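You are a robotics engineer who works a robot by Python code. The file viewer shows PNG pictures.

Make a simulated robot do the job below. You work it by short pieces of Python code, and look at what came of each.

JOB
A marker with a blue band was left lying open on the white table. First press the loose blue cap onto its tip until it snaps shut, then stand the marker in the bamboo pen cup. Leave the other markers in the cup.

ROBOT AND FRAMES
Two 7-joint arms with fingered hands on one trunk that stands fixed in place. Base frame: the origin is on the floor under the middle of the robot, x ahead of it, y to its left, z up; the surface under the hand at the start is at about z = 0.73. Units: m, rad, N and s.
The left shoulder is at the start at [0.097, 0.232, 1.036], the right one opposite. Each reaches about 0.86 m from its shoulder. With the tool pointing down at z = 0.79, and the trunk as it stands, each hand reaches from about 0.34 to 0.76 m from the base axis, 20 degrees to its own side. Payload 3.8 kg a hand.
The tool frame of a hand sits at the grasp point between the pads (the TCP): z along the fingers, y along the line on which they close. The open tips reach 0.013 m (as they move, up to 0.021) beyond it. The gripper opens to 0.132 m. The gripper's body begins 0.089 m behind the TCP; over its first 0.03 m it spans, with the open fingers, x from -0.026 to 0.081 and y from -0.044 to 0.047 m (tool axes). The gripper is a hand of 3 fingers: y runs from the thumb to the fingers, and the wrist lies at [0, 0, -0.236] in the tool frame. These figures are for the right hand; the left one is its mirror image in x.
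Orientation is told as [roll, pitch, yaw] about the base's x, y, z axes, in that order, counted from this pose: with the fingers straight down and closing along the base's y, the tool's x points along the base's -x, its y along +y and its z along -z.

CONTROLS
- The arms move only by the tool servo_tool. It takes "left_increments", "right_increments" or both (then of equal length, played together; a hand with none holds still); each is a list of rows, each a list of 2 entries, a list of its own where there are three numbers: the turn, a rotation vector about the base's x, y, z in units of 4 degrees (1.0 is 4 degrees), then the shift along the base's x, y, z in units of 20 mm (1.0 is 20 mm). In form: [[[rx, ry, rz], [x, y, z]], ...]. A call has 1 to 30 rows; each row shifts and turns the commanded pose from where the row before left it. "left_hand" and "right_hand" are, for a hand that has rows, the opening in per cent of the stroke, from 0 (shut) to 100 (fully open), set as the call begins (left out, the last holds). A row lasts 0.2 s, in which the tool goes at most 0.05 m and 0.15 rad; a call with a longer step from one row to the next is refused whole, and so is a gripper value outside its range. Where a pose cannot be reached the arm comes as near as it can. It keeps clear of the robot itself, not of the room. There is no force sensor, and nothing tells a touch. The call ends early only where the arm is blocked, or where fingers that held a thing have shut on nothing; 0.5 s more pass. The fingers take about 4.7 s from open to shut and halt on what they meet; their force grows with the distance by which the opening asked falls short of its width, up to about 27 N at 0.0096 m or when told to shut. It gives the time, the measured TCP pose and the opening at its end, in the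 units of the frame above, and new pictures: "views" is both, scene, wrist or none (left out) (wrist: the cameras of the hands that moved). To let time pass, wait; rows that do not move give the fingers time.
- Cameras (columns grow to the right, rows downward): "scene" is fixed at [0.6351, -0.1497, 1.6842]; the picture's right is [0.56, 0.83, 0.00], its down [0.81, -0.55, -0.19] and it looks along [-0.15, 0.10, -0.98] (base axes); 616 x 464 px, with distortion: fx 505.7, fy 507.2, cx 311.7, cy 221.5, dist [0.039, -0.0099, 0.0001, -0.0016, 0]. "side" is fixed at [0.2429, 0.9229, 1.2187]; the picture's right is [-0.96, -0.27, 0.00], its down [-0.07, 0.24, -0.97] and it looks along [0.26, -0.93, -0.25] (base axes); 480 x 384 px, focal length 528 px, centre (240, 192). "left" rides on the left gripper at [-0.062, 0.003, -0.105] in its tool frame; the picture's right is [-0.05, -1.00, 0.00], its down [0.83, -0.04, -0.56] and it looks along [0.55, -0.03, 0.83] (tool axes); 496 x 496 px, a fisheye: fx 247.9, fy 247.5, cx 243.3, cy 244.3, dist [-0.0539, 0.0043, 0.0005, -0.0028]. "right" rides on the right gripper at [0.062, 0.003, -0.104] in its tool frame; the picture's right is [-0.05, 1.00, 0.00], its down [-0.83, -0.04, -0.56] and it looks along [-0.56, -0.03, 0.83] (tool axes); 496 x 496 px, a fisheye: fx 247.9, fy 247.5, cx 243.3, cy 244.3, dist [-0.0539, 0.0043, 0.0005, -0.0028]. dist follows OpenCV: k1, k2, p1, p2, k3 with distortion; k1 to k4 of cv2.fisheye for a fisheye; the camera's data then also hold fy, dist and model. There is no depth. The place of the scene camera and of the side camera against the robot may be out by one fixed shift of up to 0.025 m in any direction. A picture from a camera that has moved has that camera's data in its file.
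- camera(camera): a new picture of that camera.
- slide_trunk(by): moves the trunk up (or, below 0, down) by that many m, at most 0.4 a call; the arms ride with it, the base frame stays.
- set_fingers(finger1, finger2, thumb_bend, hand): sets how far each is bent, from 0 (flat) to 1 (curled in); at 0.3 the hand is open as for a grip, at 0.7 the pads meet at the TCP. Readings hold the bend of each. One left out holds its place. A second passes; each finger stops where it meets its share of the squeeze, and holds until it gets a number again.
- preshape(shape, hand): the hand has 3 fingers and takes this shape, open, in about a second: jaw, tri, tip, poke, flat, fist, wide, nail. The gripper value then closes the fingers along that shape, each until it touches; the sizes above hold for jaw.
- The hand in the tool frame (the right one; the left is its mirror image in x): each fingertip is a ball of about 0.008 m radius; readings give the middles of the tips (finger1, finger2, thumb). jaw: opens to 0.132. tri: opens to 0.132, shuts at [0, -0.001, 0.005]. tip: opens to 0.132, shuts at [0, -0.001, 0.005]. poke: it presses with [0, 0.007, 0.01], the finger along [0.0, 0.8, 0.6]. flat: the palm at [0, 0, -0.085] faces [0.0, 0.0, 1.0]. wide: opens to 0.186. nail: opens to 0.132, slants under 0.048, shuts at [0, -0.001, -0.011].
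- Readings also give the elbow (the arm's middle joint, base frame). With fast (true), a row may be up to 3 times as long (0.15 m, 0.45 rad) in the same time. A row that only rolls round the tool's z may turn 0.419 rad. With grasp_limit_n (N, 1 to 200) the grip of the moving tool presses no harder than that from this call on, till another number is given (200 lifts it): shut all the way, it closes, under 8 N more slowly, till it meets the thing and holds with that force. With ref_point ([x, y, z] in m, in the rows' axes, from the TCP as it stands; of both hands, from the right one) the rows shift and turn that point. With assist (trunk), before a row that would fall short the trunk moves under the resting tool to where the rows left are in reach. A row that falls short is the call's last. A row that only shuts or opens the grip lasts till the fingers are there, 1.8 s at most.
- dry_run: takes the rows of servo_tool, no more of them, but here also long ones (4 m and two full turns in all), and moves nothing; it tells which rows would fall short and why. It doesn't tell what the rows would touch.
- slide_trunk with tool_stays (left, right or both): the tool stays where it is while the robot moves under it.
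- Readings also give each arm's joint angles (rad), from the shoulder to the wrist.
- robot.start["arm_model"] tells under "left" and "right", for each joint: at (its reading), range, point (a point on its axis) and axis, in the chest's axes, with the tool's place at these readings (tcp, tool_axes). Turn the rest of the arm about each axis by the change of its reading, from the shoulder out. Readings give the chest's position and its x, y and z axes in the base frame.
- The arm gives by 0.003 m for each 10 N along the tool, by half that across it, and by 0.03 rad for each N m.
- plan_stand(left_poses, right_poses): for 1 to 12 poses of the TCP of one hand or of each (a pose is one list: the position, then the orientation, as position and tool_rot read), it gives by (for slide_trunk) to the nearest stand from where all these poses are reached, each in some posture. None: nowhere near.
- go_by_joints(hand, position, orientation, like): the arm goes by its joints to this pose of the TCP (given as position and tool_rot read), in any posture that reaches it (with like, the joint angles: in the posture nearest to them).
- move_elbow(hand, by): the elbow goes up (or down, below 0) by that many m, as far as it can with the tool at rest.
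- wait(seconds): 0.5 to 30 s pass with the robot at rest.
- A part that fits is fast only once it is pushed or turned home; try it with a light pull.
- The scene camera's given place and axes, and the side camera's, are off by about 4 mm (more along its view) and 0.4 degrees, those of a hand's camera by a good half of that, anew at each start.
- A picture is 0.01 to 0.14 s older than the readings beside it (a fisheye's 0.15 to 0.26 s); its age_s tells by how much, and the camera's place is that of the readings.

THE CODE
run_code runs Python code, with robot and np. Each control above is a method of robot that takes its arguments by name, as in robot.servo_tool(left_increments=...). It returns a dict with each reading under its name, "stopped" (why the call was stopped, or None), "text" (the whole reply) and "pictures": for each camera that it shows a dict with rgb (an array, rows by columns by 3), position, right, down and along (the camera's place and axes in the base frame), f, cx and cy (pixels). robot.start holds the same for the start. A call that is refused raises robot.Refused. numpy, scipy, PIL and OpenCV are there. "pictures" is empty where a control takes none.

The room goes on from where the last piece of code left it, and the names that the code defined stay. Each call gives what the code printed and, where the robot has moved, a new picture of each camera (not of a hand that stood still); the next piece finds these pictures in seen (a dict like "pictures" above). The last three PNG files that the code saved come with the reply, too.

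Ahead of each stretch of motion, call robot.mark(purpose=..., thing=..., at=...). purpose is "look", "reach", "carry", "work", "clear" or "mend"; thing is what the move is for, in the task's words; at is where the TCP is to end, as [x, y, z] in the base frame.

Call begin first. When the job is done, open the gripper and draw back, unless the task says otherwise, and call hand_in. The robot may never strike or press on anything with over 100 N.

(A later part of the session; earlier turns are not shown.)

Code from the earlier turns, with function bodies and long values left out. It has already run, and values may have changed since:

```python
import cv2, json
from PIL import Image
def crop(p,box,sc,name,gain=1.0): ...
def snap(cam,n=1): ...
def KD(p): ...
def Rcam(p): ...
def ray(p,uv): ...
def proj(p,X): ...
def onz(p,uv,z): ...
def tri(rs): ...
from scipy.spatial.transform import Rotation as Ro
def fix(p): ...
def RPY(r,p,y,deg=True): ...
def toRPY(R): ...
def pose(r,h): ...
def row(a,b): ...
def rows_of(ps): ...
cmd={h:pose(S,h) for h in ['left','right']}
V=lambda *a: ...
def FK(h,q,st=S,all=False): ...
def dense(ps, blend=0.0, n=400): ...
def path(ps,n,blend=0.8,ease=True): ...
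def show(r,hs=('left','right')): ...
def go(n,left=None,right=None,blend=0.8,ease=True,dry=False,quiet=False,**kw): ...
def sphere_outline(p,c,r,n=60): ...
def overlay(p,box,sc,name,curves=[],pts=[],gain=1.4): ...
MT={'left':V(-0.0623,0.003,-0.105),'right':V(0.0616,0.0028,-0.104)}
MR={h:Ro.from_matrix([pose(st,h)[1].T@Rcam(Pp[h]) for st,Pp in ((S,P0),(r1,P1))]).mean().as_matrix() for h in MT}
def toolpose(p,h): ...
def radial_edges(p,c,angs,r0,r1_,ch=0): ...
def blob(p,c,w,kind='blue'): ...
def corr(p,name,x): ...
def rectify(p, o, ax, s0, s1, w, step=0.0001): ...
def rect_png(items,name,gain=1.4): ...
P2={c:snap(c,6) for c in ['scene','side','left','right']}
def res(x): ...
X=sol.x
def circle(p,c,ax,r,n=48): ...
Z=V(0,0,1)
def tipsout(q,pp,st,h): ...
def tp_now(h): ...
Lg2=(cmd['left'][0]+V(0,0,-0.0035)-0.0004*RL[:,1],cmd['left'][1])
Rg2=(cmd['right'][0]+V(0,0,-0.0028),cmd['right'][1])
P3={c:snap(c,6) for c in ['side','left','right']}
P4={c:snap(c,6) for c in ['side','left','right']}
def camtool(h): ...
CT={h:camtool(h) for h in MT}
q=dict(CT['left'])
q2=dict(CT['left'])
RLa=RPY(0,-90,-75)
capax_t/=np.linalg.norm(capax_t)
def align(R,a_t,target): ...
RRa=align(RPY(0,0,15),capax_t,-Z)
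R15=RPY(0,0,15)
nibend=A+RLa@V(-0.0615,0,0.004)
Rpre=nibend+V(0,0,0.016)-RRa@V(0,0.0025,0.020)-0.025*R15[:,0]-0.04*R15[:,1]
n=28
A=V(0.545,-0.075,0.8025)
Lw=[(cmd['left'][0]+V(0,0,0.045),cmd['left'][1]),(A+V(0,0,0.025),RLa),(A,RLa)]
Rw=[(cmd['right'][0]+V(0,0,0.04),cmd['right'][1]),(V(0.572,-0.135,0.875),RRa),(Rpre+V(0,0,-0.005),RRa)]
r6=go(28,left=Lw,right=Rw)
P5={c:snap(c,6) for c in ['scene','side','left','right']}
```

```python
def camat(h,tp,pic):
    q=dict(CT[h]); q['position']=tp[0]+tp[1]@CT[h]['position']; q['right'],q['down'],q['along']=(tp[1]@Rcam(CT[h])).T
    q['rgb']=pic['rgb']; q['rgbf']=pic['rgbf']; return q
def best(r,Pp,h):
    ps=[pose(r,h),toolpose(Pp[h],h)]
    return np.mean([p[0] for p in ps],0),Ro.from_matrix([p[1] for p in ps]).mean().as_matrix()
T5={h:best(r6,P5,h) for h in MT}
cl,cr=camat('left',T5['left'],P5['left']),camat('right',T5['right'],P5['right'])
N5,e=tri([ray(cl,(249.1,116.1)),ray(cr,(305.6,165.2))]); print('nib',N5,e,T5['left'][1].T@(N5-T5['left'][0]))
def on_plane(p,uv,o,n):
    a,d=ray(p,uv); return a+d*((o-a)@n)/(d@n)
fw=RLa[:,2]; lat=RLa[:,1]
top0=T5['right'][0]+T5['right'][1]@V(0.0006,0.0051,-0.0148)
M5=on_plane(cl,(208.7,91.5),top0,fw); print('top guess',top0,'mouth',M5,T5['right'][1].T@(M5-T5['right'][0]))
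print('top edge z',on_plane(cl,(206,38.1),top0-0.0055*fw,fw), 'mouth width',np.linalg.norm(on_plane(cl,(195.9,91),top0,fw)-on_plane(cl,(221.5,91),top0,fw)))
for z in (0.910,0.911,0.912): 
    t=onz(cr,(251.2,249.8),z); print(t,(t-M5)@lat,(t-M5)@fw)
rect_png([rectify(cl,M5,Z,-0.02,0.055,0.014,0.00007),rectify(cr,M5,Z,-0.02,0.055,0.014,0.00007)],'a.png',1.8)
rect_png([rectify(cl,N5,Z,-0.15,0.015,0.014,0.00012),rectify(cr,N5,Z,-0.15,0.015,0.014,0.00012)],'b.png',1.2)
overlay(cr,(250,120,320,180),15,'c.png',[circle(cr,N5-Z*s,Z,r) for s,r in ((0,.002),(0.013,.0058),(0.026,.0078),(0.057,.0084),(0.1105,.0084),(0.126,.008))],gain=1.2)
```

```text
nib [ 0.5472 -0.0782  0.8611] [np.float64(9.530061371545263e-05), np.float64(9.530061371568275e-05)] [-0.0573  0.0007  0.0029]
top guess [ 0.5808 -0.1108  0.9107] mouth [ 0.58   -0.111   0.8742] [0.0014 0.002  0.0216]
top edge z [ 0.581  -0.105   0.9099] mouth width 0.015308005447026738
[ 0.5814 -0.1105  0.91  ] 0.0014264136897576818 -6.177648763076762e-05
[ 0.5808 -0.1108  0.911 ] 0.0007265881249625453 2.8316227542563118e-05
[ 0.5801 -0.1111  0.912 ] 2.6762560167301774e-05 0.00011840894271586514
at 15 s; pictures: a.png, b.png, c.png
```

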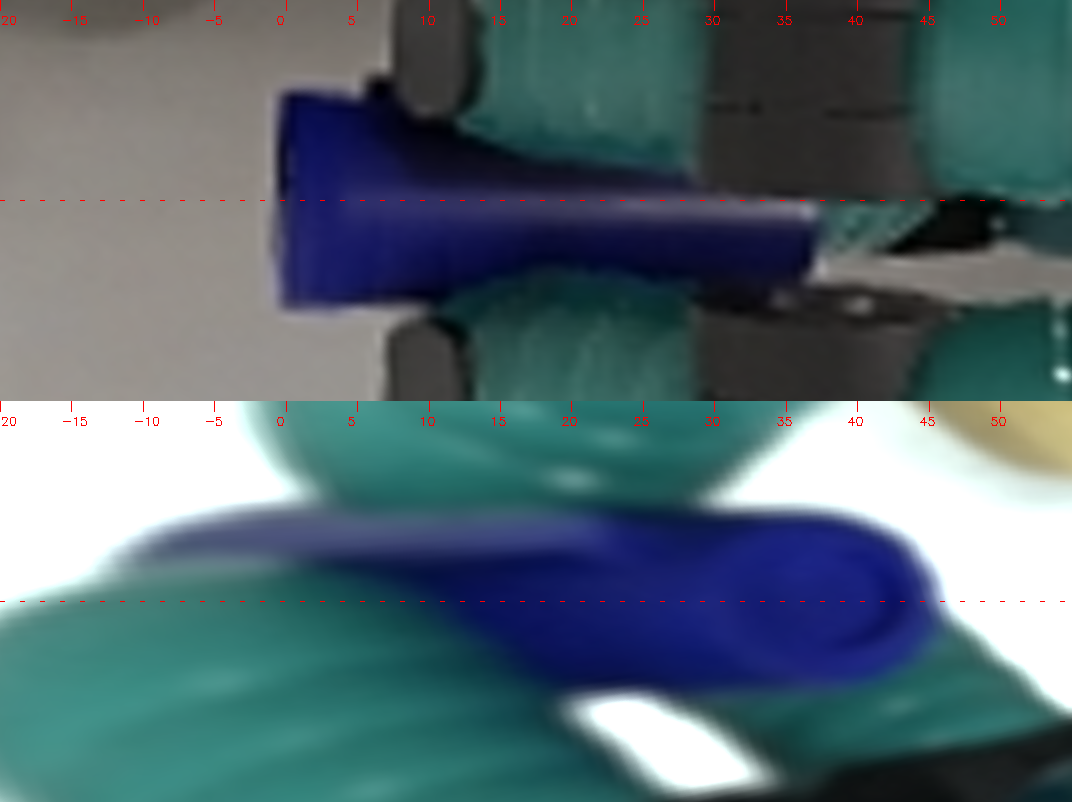

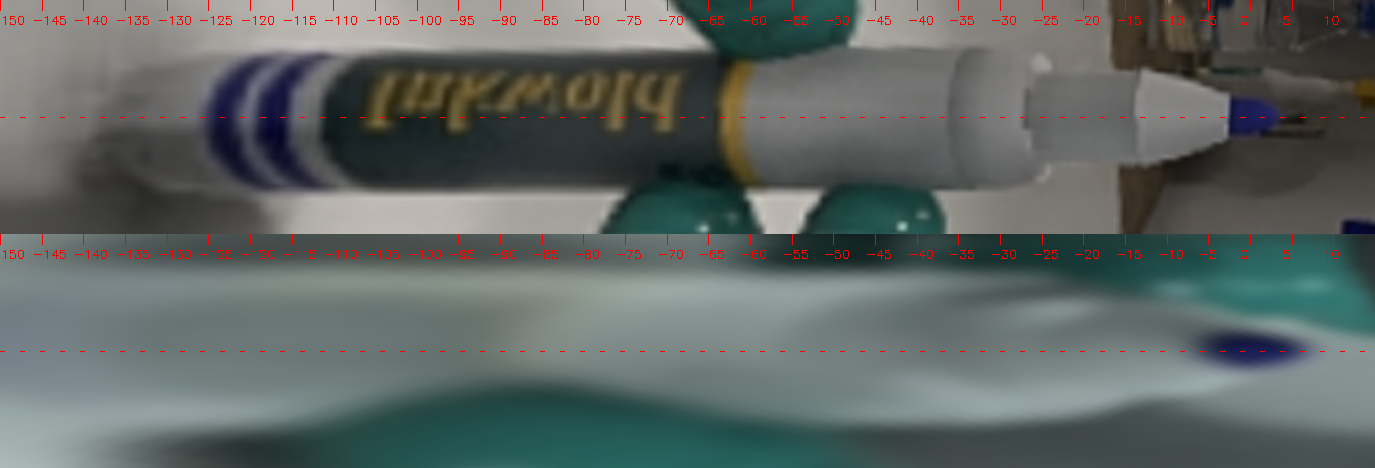

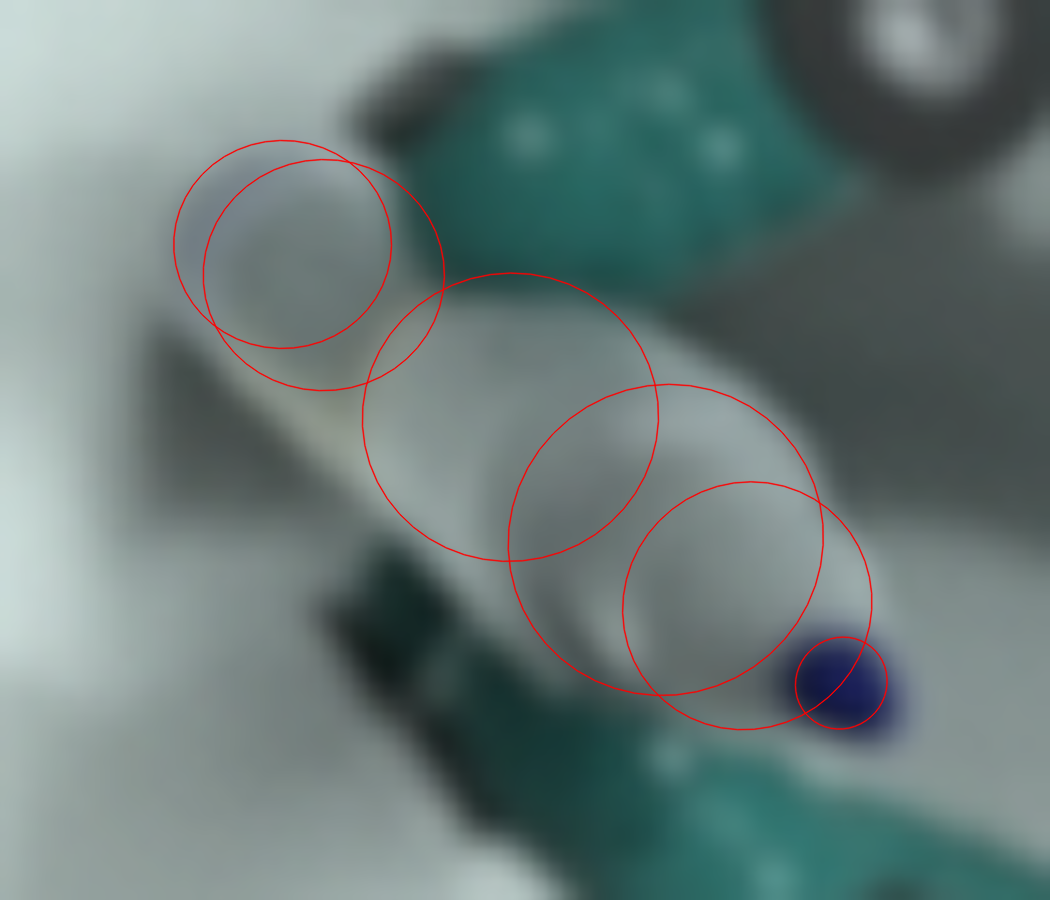

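```python
for h in MT: cmd[h]=T5[h]
mouth_t=T5['right'][1].T@(M5-T5['right'][0])
topw=onz(cr,(251.2,249.8),0.9108); cax=(M5-topw)/np.linalg.norm(M5-topw); cax_t=T5['right'][1].T@cax
RRb=align(T5['right'][1],cax_t,-Z); print(cax,np.degrees(toRPY(RRb)))
def mouth_at(p,R=None):
    R=RRb if R is None else R; return (p-R@mouth_t,R)
Lb=(cmd['left'][0]-Z*0.003,cmd['left'][1])
robot.mark(purpose='carry',thing='blue cap onto the marker tip',at=[float(v) for v in mouth_at(V(N5[0],N5[1],0.859))[0]])
r7=go(7,left=[Lb],right=[mouth_at(V(N5[0],N5[1],0.872)),mouth_at(V(N5[0],N5[1],0.859))],blend=0.1)
P6={c:snap(c,6) for c in ['left','right']}
def lookfit(r,Pp,nm=('a.png','b.png')):
    T={h:best(r,Pp,h) for h in MT}
    cl,cr=camat('left',T['left'],Pp['left']),camat('right',T['right'],Pp['right'])
    N=T['left'][0]+T['left'][1]@nib_t
    rect_png([rectify(cl,N,Z,-0.045,0.04,0.018,0.00007)],nm[0],1.8)
    M=T['right'][0]+T['right'][1]@mouth_t
    overlay(cr,(215,150,305,270),9,nm[1],[circle(cr,V(M[0],M[1],N[2])-Z*s,Z,r_) for s,r_ in ((0.026,.0078),(0.057,.0084),(0.1105,.0084),(0.126,.008))]+[circle(cr,M,Z,.0075),circle(cr,M+Z*0.0365,Z,.006)],gain=1.3)
    print('nib',N,'mouth',M,'diff lat,fw,z mm',np.round(V((M-N)@lat,(M-N)@fw,(M-N)[2])*1e3,1))
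    return T,cl,cr,N,M
nib_t=T5['left'][1].T@(N5-T5['left'][0])
T6,cl,cr,N6,M6=lookfit(r7,P6)
crop(P6['left'],(200,270,280,350),10,'c.png',1.8)
```

```text
[-0.0229 -0.0059 -0.9997] [ 4.8266 -1.3421 15.0036]
t 16.4 stopped None
left [ 0.5452 -0.0742  0.8017] err mm [-0.7  1.5  0.9] rot err deg [-0.03  0.03  0.1 ] w 0.0134 bend [0.66, 0.66, 0.66]
   tips [[-0.0122, 0.0145, 0.0047], [0.0124, 0.0135, 0.0058], [0.0002, -0.0142, 0.0042]] q [1.466, 0.922, -1.297, 1.705, -2.475, -0.325, -1.098]
right [ 0.547  -0.0818  0.8801] err mm [-2.  -0.2 -0.3] rot err deg [0.23 0.2  0.01] w 0.0035 bend [0.7, 0.7, 0.69]
   tips [[0.0115, 0.0066, 0.005], [-0.0118, 0.0081, 0.0048], [-0.0005, -0.01, 0.0025]] q [2.222, 0.983, -1.395, 1.597, -1.299, 1.513, 2.416]
nib [ 0.5468 -0.0771  0.8591] mouth [ 0.5453 -0.0774  0.8593] diff lat,fw,z mm [-1.5 -0.1  0.3]
at 16 s; pictures: scene, right, side, a.png, b.png, c.png
```

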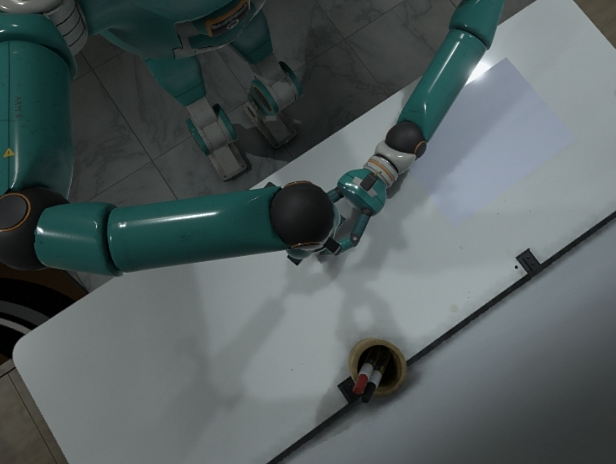

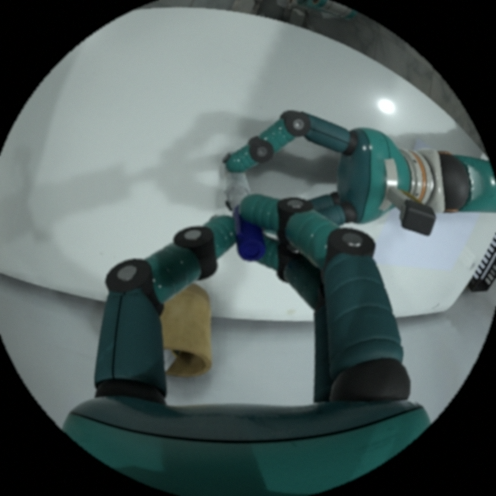

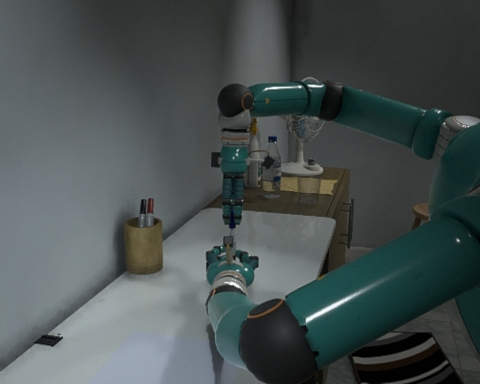

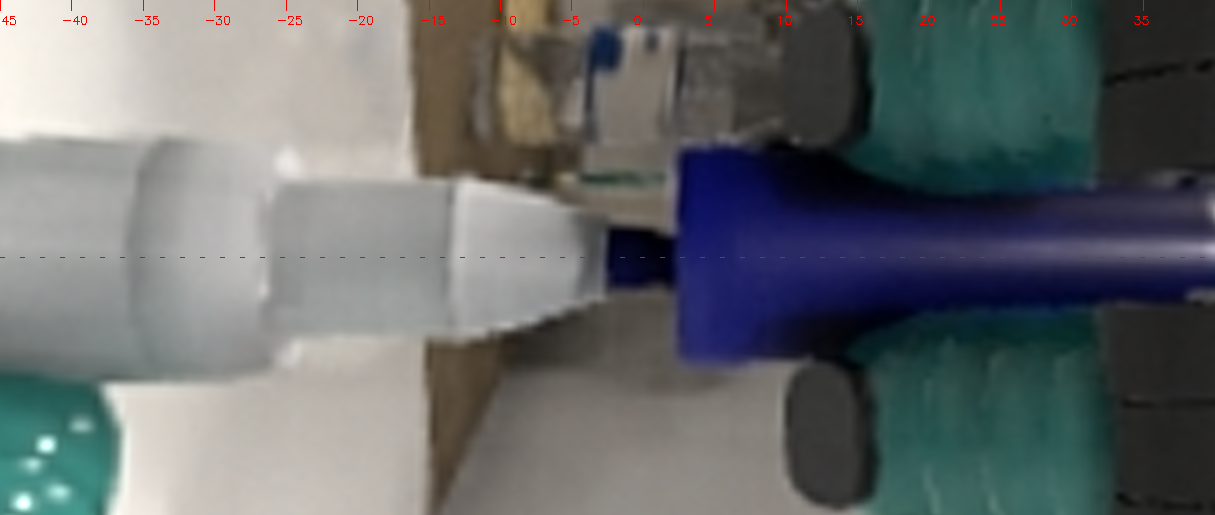

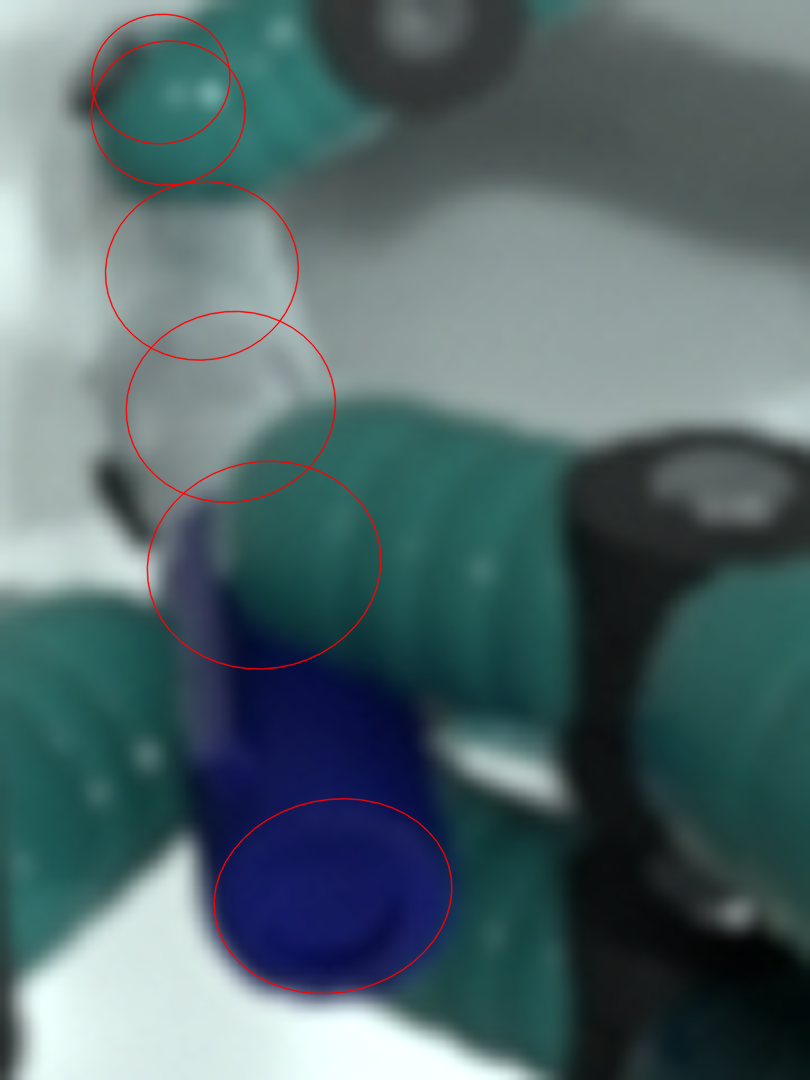

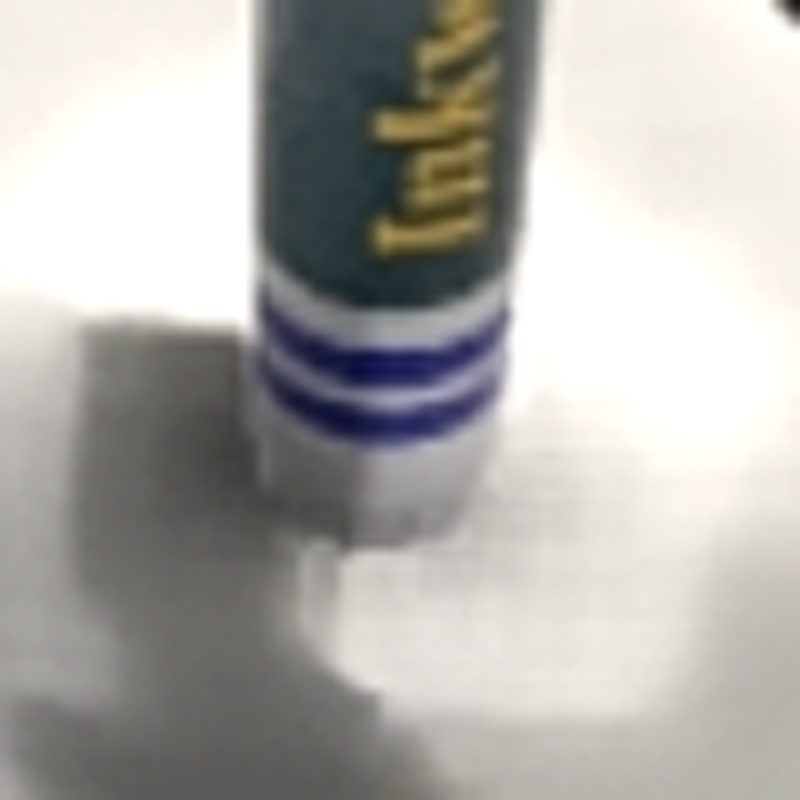

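```python
Rstart=cmd['right']
d=fw*0.0007+lat*0.0002
robot.mark(purpose='work',thing='press the blue cap onto the marker tip',at=[float(v) for v in Rstart[0]+d-Z*0.033])
r8=go(6,right=[(Rstart[0]+d-Z*0.008,RRb),(Rstart[0]+d-Z*0.022,RRb)],blend=0.05)
P7={c:snap(c,6) for c in ['left','right']}
T7,cl,cr,N7,M7=lookfit(r8,P7)
```

```text
t 17.8 stopped None
left [ 0.5447 -0.0744  0.8017] err mm [-1.2  1.3  0.9] rot err deg [0.08 0.07 0.1 ] w 0.0134 bend [0.66, 0.66, 0.66]
   tips [[-0.0122, 0.0145, 0.0047], [0.0124, 0.0135, 0.0058], [0.0002, -0.0142, 0.0042]] q [1.466, 0.922, -1.297, 1.703, -2.475, -0.325, -1.098]
right [ 0.5468 -0.0818  0.8655] err mm [-2.6  0.5  7.1] rot err deg [ 0.58 -0.23 -0.04] w 0.0038 bend [0.7, 0.7, 0.69]
   tips [[0.0115, 0.0066, 0.005], [-0.0118, 0.0081, 0.0048], [0.0004, -0.0095, 0.0012]] q [2.196, 0.986, -1.4, 1.614, -1.325, 1.48, 2.419]
nib [ 0.5463 -0.0774  0.8591] mouth [ 0.5457 -0.0779  0.8447] diff lat,fw,z mm [ -0.7   0.3 -14.4]
at 18 s; pictures: scene, right, left, side, a.png, b.png
```

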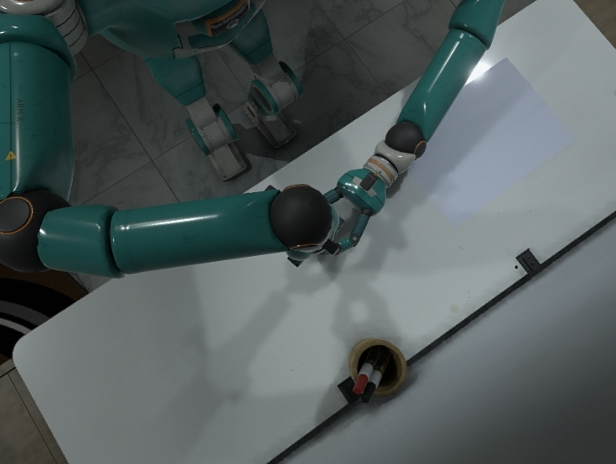

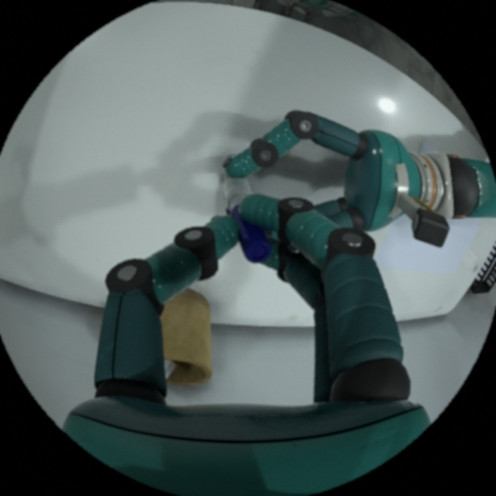

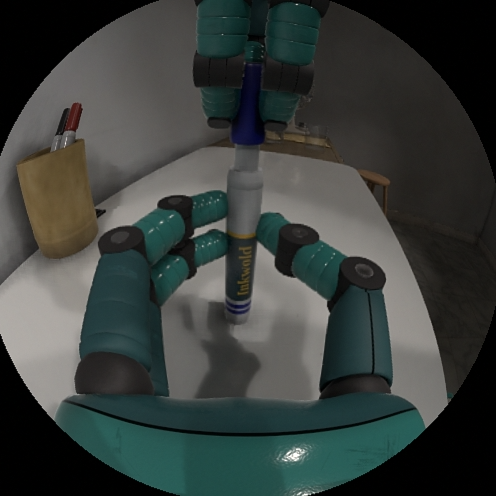

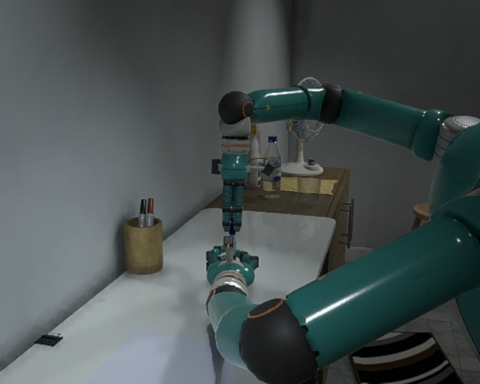

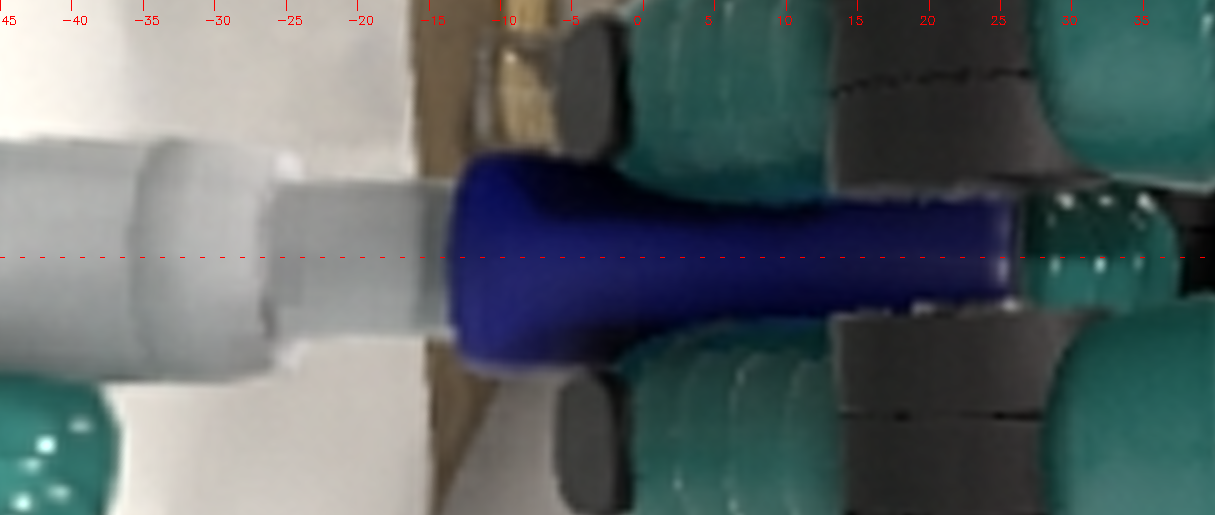

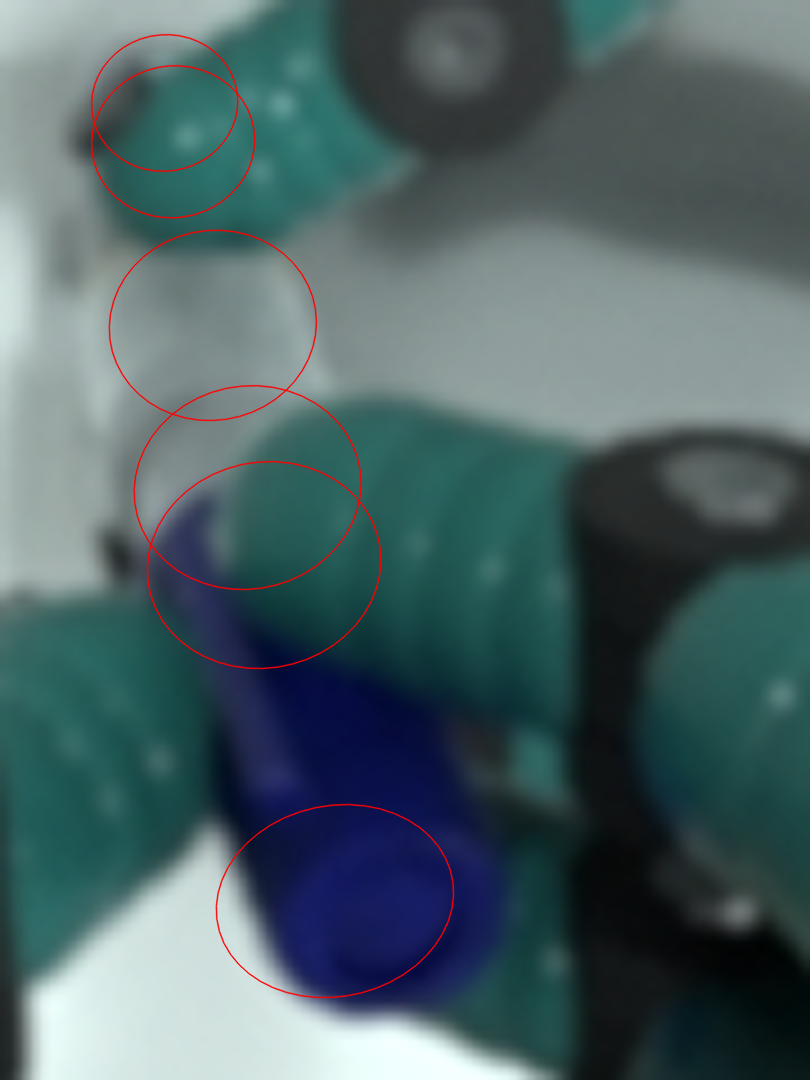

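```python
P7={c:snap(c,12) for c in ['left','right']}
def stretch(p,box,sc,lo,hi,gam=1.0):
    x0,y0,x1,y1=box; c=p['rgbf'][y0:y1,x0:x1].astype(np.float32)
    c=cv2.resize(c,None,fx=sc,fy=sc,interpolation=cv2.INTER_CUBIC)
    return (np.clip((c-lo)/(hi-lo),0,1)**gam*255).astype(np.uint8)
box=(218,165,278,270)
Image.fromarray(np.hstack([stretch(Pp['right'],box,10,60,190) for Pp in (P6,P7)])).save('a.png')
Image.fromarray(np.hstack([stretch(Pp['right'],box,10,0,150,0.7) for Pp in (P6,P7)])).save('b.png')
Image.fromarray(np.hstack([stretch(Pp['left'],(220,90,280,185),11,0,190,0.8) for Pp in (P6,P7)])).save('c.png')
for r in (r6,r7,r8): print([FK(h,r[h+'_joint angles'],r)[0] for h in MT],r['chest position'])
```

```text
[array([ 0.546 , -0.0744,  0.8039]), array([ 0.582 , -0.1146,  0.8961])] [0.0521, 0.0006, 1.0215]
[array([ 0.5455, -0.0748,  0.8016]), array([ 0.5472, -0.0817,  0.8801])] [0.0519, 0.0006, 1.0215]
[array([ 0.5452, -0.0743,  0.8011]), array([ 0.5475, -0.0815,  0.8657])] [0.0505, 0.0007, 1.021]
at 18 s; pictures: a.png, b.png, c.png
```

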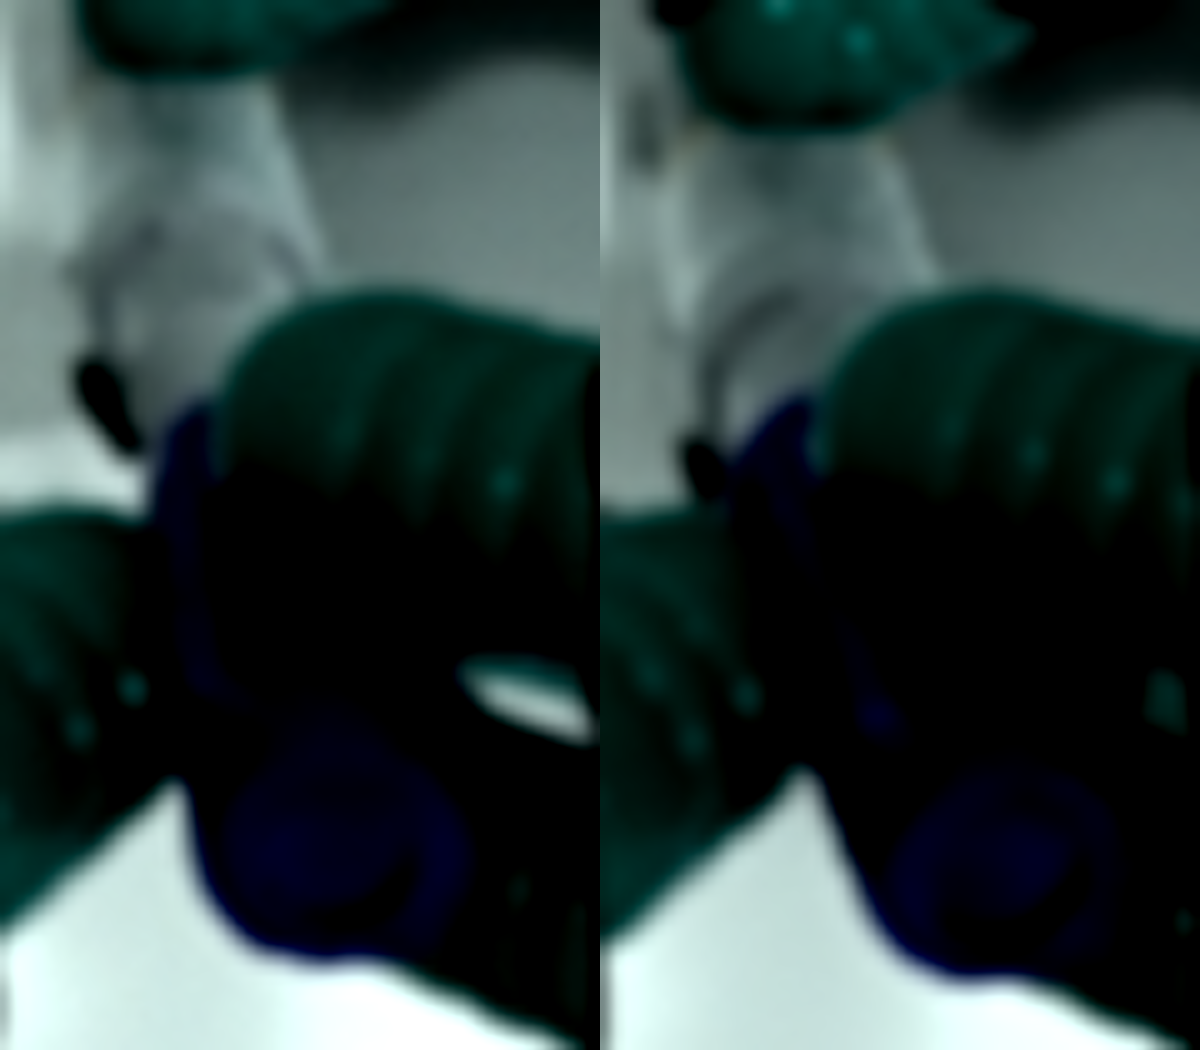

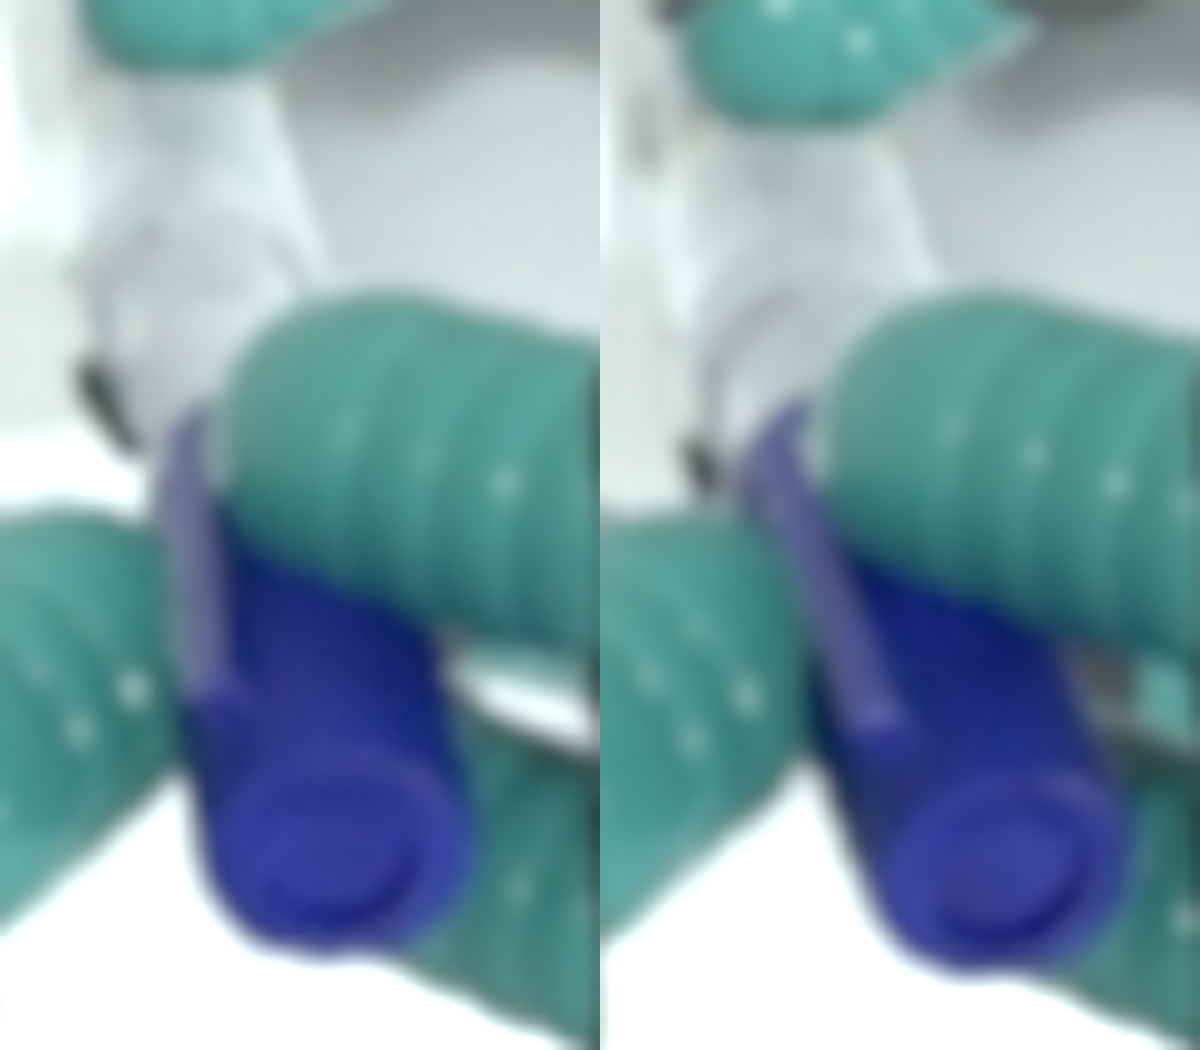

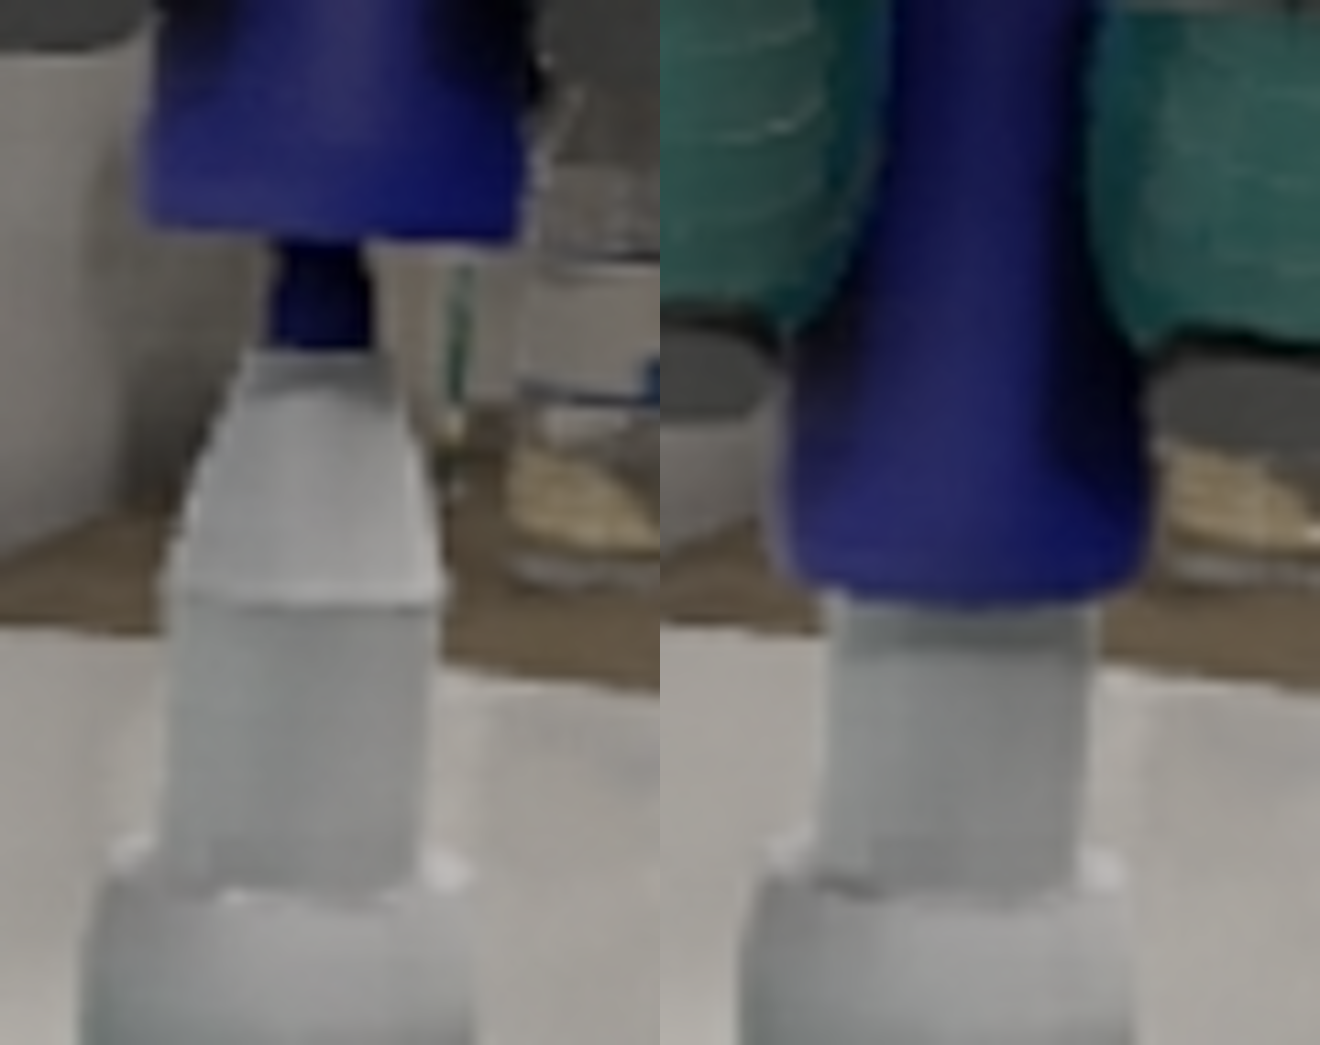

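```python
def fkpose(r,h):
    p,R=FK(h,r[h+'_joint angles'],r); u,s,vt=np.linalg.svd(R); return p,u@vt
def rightview(r,Pp,mrel):
    # axis: vertical line through the nominal mouth; s=0 at the nominal mouth
    R=Ro.from_matrix([pose(r,'right')[1],toolpose(Pp['right'],'right')[1],fkpose(r,'right')[1]]).mean().as_matrix()
    c=camat('right',(np.zeros(3),R),Pp['right'])
    return rectify(c,R@mouth_t,Z,-0.075,0.05,0.016,0.0001)
its=[rightview(r7,P6,0),rightview(r8,P7,0)]
print('lateral axis (down in picture) . fw =',its[0][3]@fw)
outs=[]
for im,ss,ws,l in its:
    c=np.ascontiguousarray((np.clip((im-10)/180,0,1)**0.9*255).astype(np.uint8))
    for w in range(-12,13,2):
        j=int(round((w*1e-3-ws[0])/1e-4))
        for i in range(0,c.shape[1],50): cv2.line(c,(i,j),(i+(8 if w==0 else 3),j),(255,0,0),1)
        cv2.putText(c,str(w),(5,j+4),0,0.35,(255,0,0))
    for s in range(-70,50,10): cv2.putText(c,str(s),(int((s+75)*10)-8,14),0,0.4,(255,0,0))
    outs.append(c)
Image.fromarray(np.vstack(outs)).save('a.png')
def prof(it,s0,s1,ch=1):
    im,ss,ws,l=it; m=(ss>=s0*1e-3)&(ss<s1*1e-3); return im[:,m,ch].mean(1)
W=np.zeros((900,1300,3),np.uint8)+255
for k,(it,segs) in enumerate(((its[0],[(-45,-40),(-36,-32),(-29,-26),(-1,1),(18,21),(35,38)]),(its[1],[(-32,-27),(-22,-18),(-15,-12),(-1,1),(18,21),(35,38)]))):
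    for seg,col in zip(segs,[(255,0,0),(255,150,0),(0,160,0),(0,0,255),(200,0,200),(0,0,0)]):
        p=prof(it,*seg); cv2.polylines(W,[np.c_[650+it[2]*40000,440+450*k-p*2.2].astype(np.int32)],False,col,1,cv2.LINE_AA)
for w in range(-15,16): cv2.line(W,(650+40*w,0),(650+40*w,900),(220,220,220),1); cv2.putText(W,str(w),(645+40*w,455),0,0.4,(0,0,0))
Image.fromarray(W).save('b.png')
```

```text
lateral axis (down in picture) . fw = -0.991104035161635
at 18 s; pictures: a.png, b.png
```

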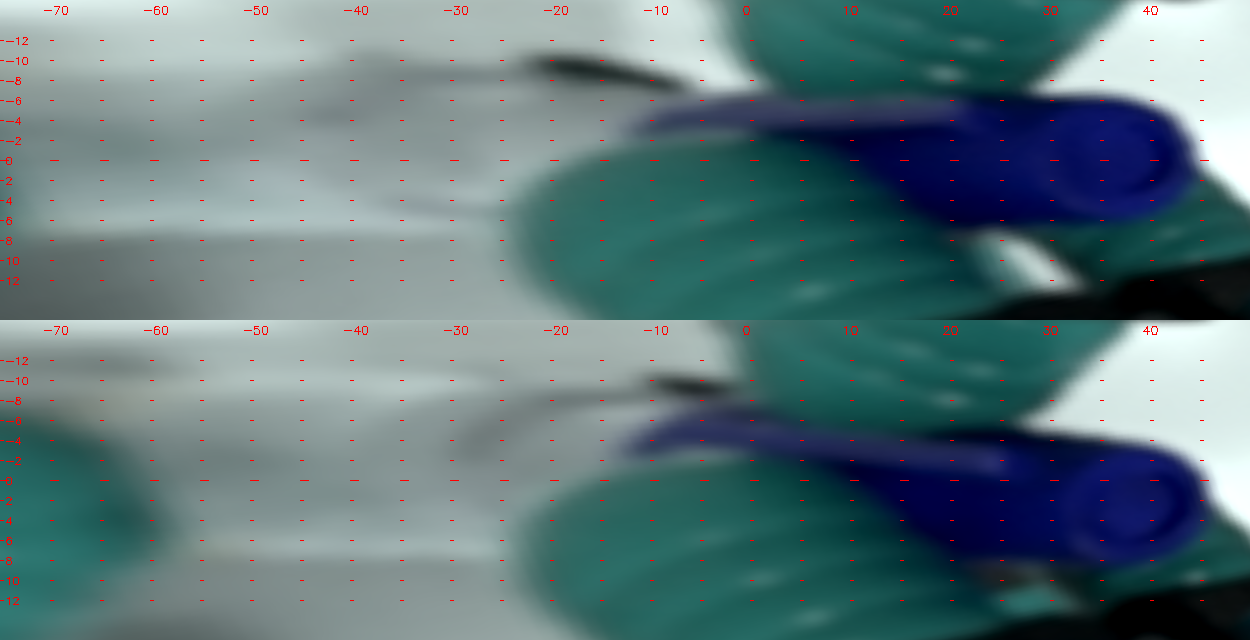

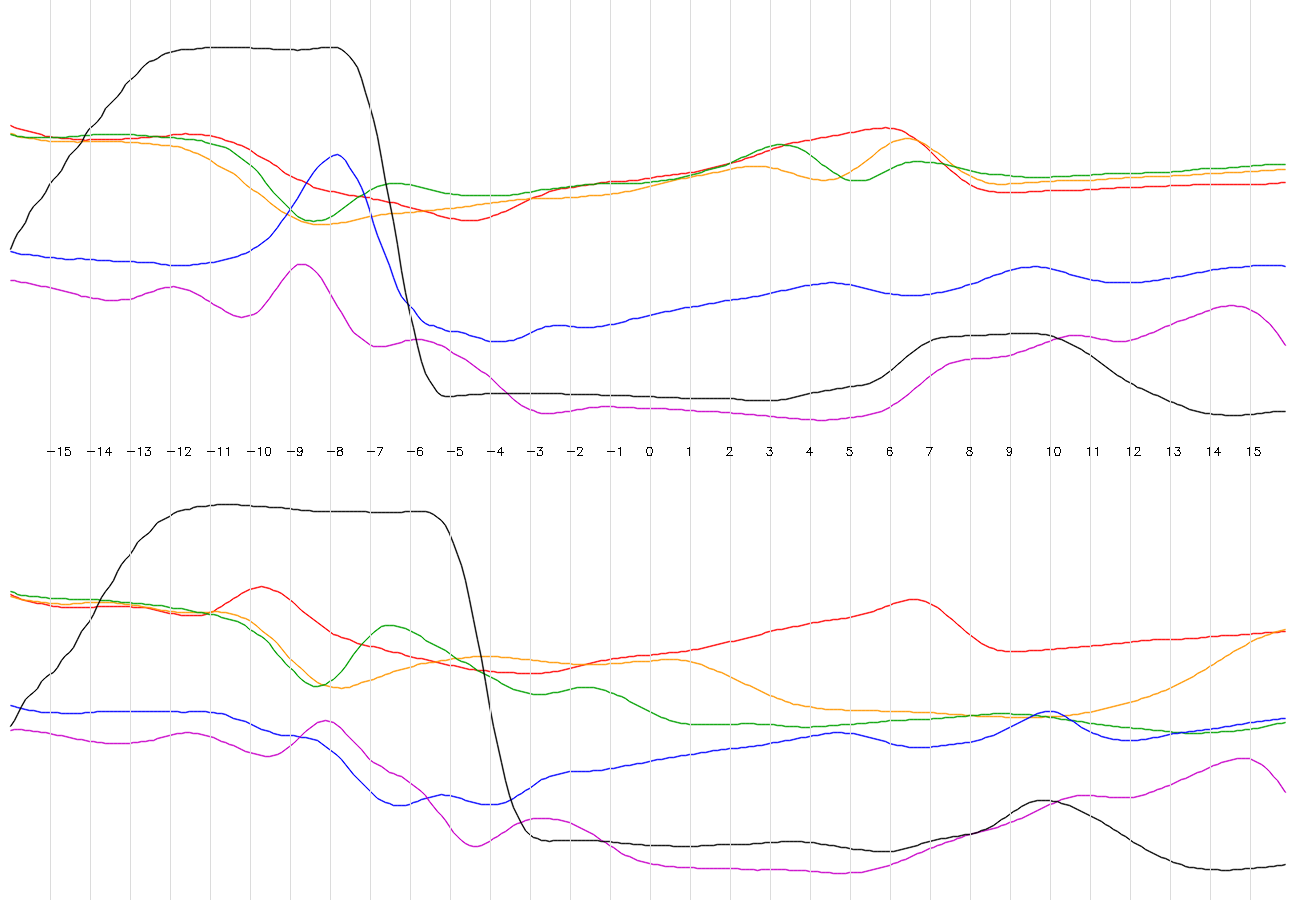

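```python
tgt=(cmd['right'][0]+fw*0.0014+Z*0.007,RRb)
robot.mark(purpose='mend',thing='centre the blue cap on the marker tip',at=[float(v) for v in tgt[0]])
r9=go(3,right=[tgt],blend=0)
P8={c:snap(c,10) for c in ['left','right']}
def inspect(r,Pp,prev=None):
    print('fk',[fkpose(r,h)[0] for h in MT],r['chest position'])
    outs=[]
    for im,ss,ws,l in ([rightview(*prev,0)] if prev else [])+[rightview(r,Pp,0)]:
        c=np.ascontiguousarray((np.clip((im-10)/180,0,1)**0.9*255).astype(np.uint8))
        for w in range(-12,13,2):
            j=int(round((w*1e-3-ws[0])/1e-4))
            for i in range(0,c.shape[1],50): cv2.line(c,(i,j),(i+(8 if w==0 else 3),j),(255,0,0),1)
            cv2.putText(c,str(w),(5,j+4),0,0.35,(255,0,0))
        for s in range(-70,50,10): cv2.putText(c,str(s),(int((s+75)*10)-8,14),0,0.4,(255,0,0))
        outs.append(c)
    Image.fromarray(np.vstack(outs)).save('a.png')
    items=[]
    for pp in ([prev[1]] if prev else [])+[Pp]:
        cl=camat('left',(np.zeros(3),RLa),pp['left']); items.append(rectify(cl,RLa@nib_t,Z,-0.055,0.035,0.014,0.00007))
    rect_png(items,'b.png',1.8)
inspect(r9,P8,(r8,P7))
```

```text
t 18.7 stopped None
left [ 0.545  -0.0743  0.8017] err mm [-0.9  1.4  0.9] rot err deg [-0.04  0.05  0.1 ] w 0.0134 bend [0.66, 0.66, 0.66]
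   tips [[-0.0122, 0.0145, 0.0047], [0.0124, 0.0135, 0.0058], [0.0002, -0.0142, 0.0042]] q [1.466, 0.922, -1.297, 1.705, -2.475, -0.325, -1.098]
right [ 0.5473 -0.0845  0.8662] err mm [-2.4 -0.9  0.8] rot err deg [0.26 0.09 0.07] w 0.0035 bend [0.7, 0.7, 0.69]
   tips [[0.0115, 0.0066, 0.005], [-0.0118, 0.0081, 0.0048], [0.0002, -0.0085, 0.0028]] q [2.197, 0.988, -1.4, 1.611, -1.321, 1.489, 2.416]
fk [array([ 0.5449, -0.0745,  0.8007]), array([ 0.5477, -0.0839,  0.8657])] [0.0513, 0.0009, 1.0206]
at 19 s; pictures: scene, left, side, a.png, b.png
```

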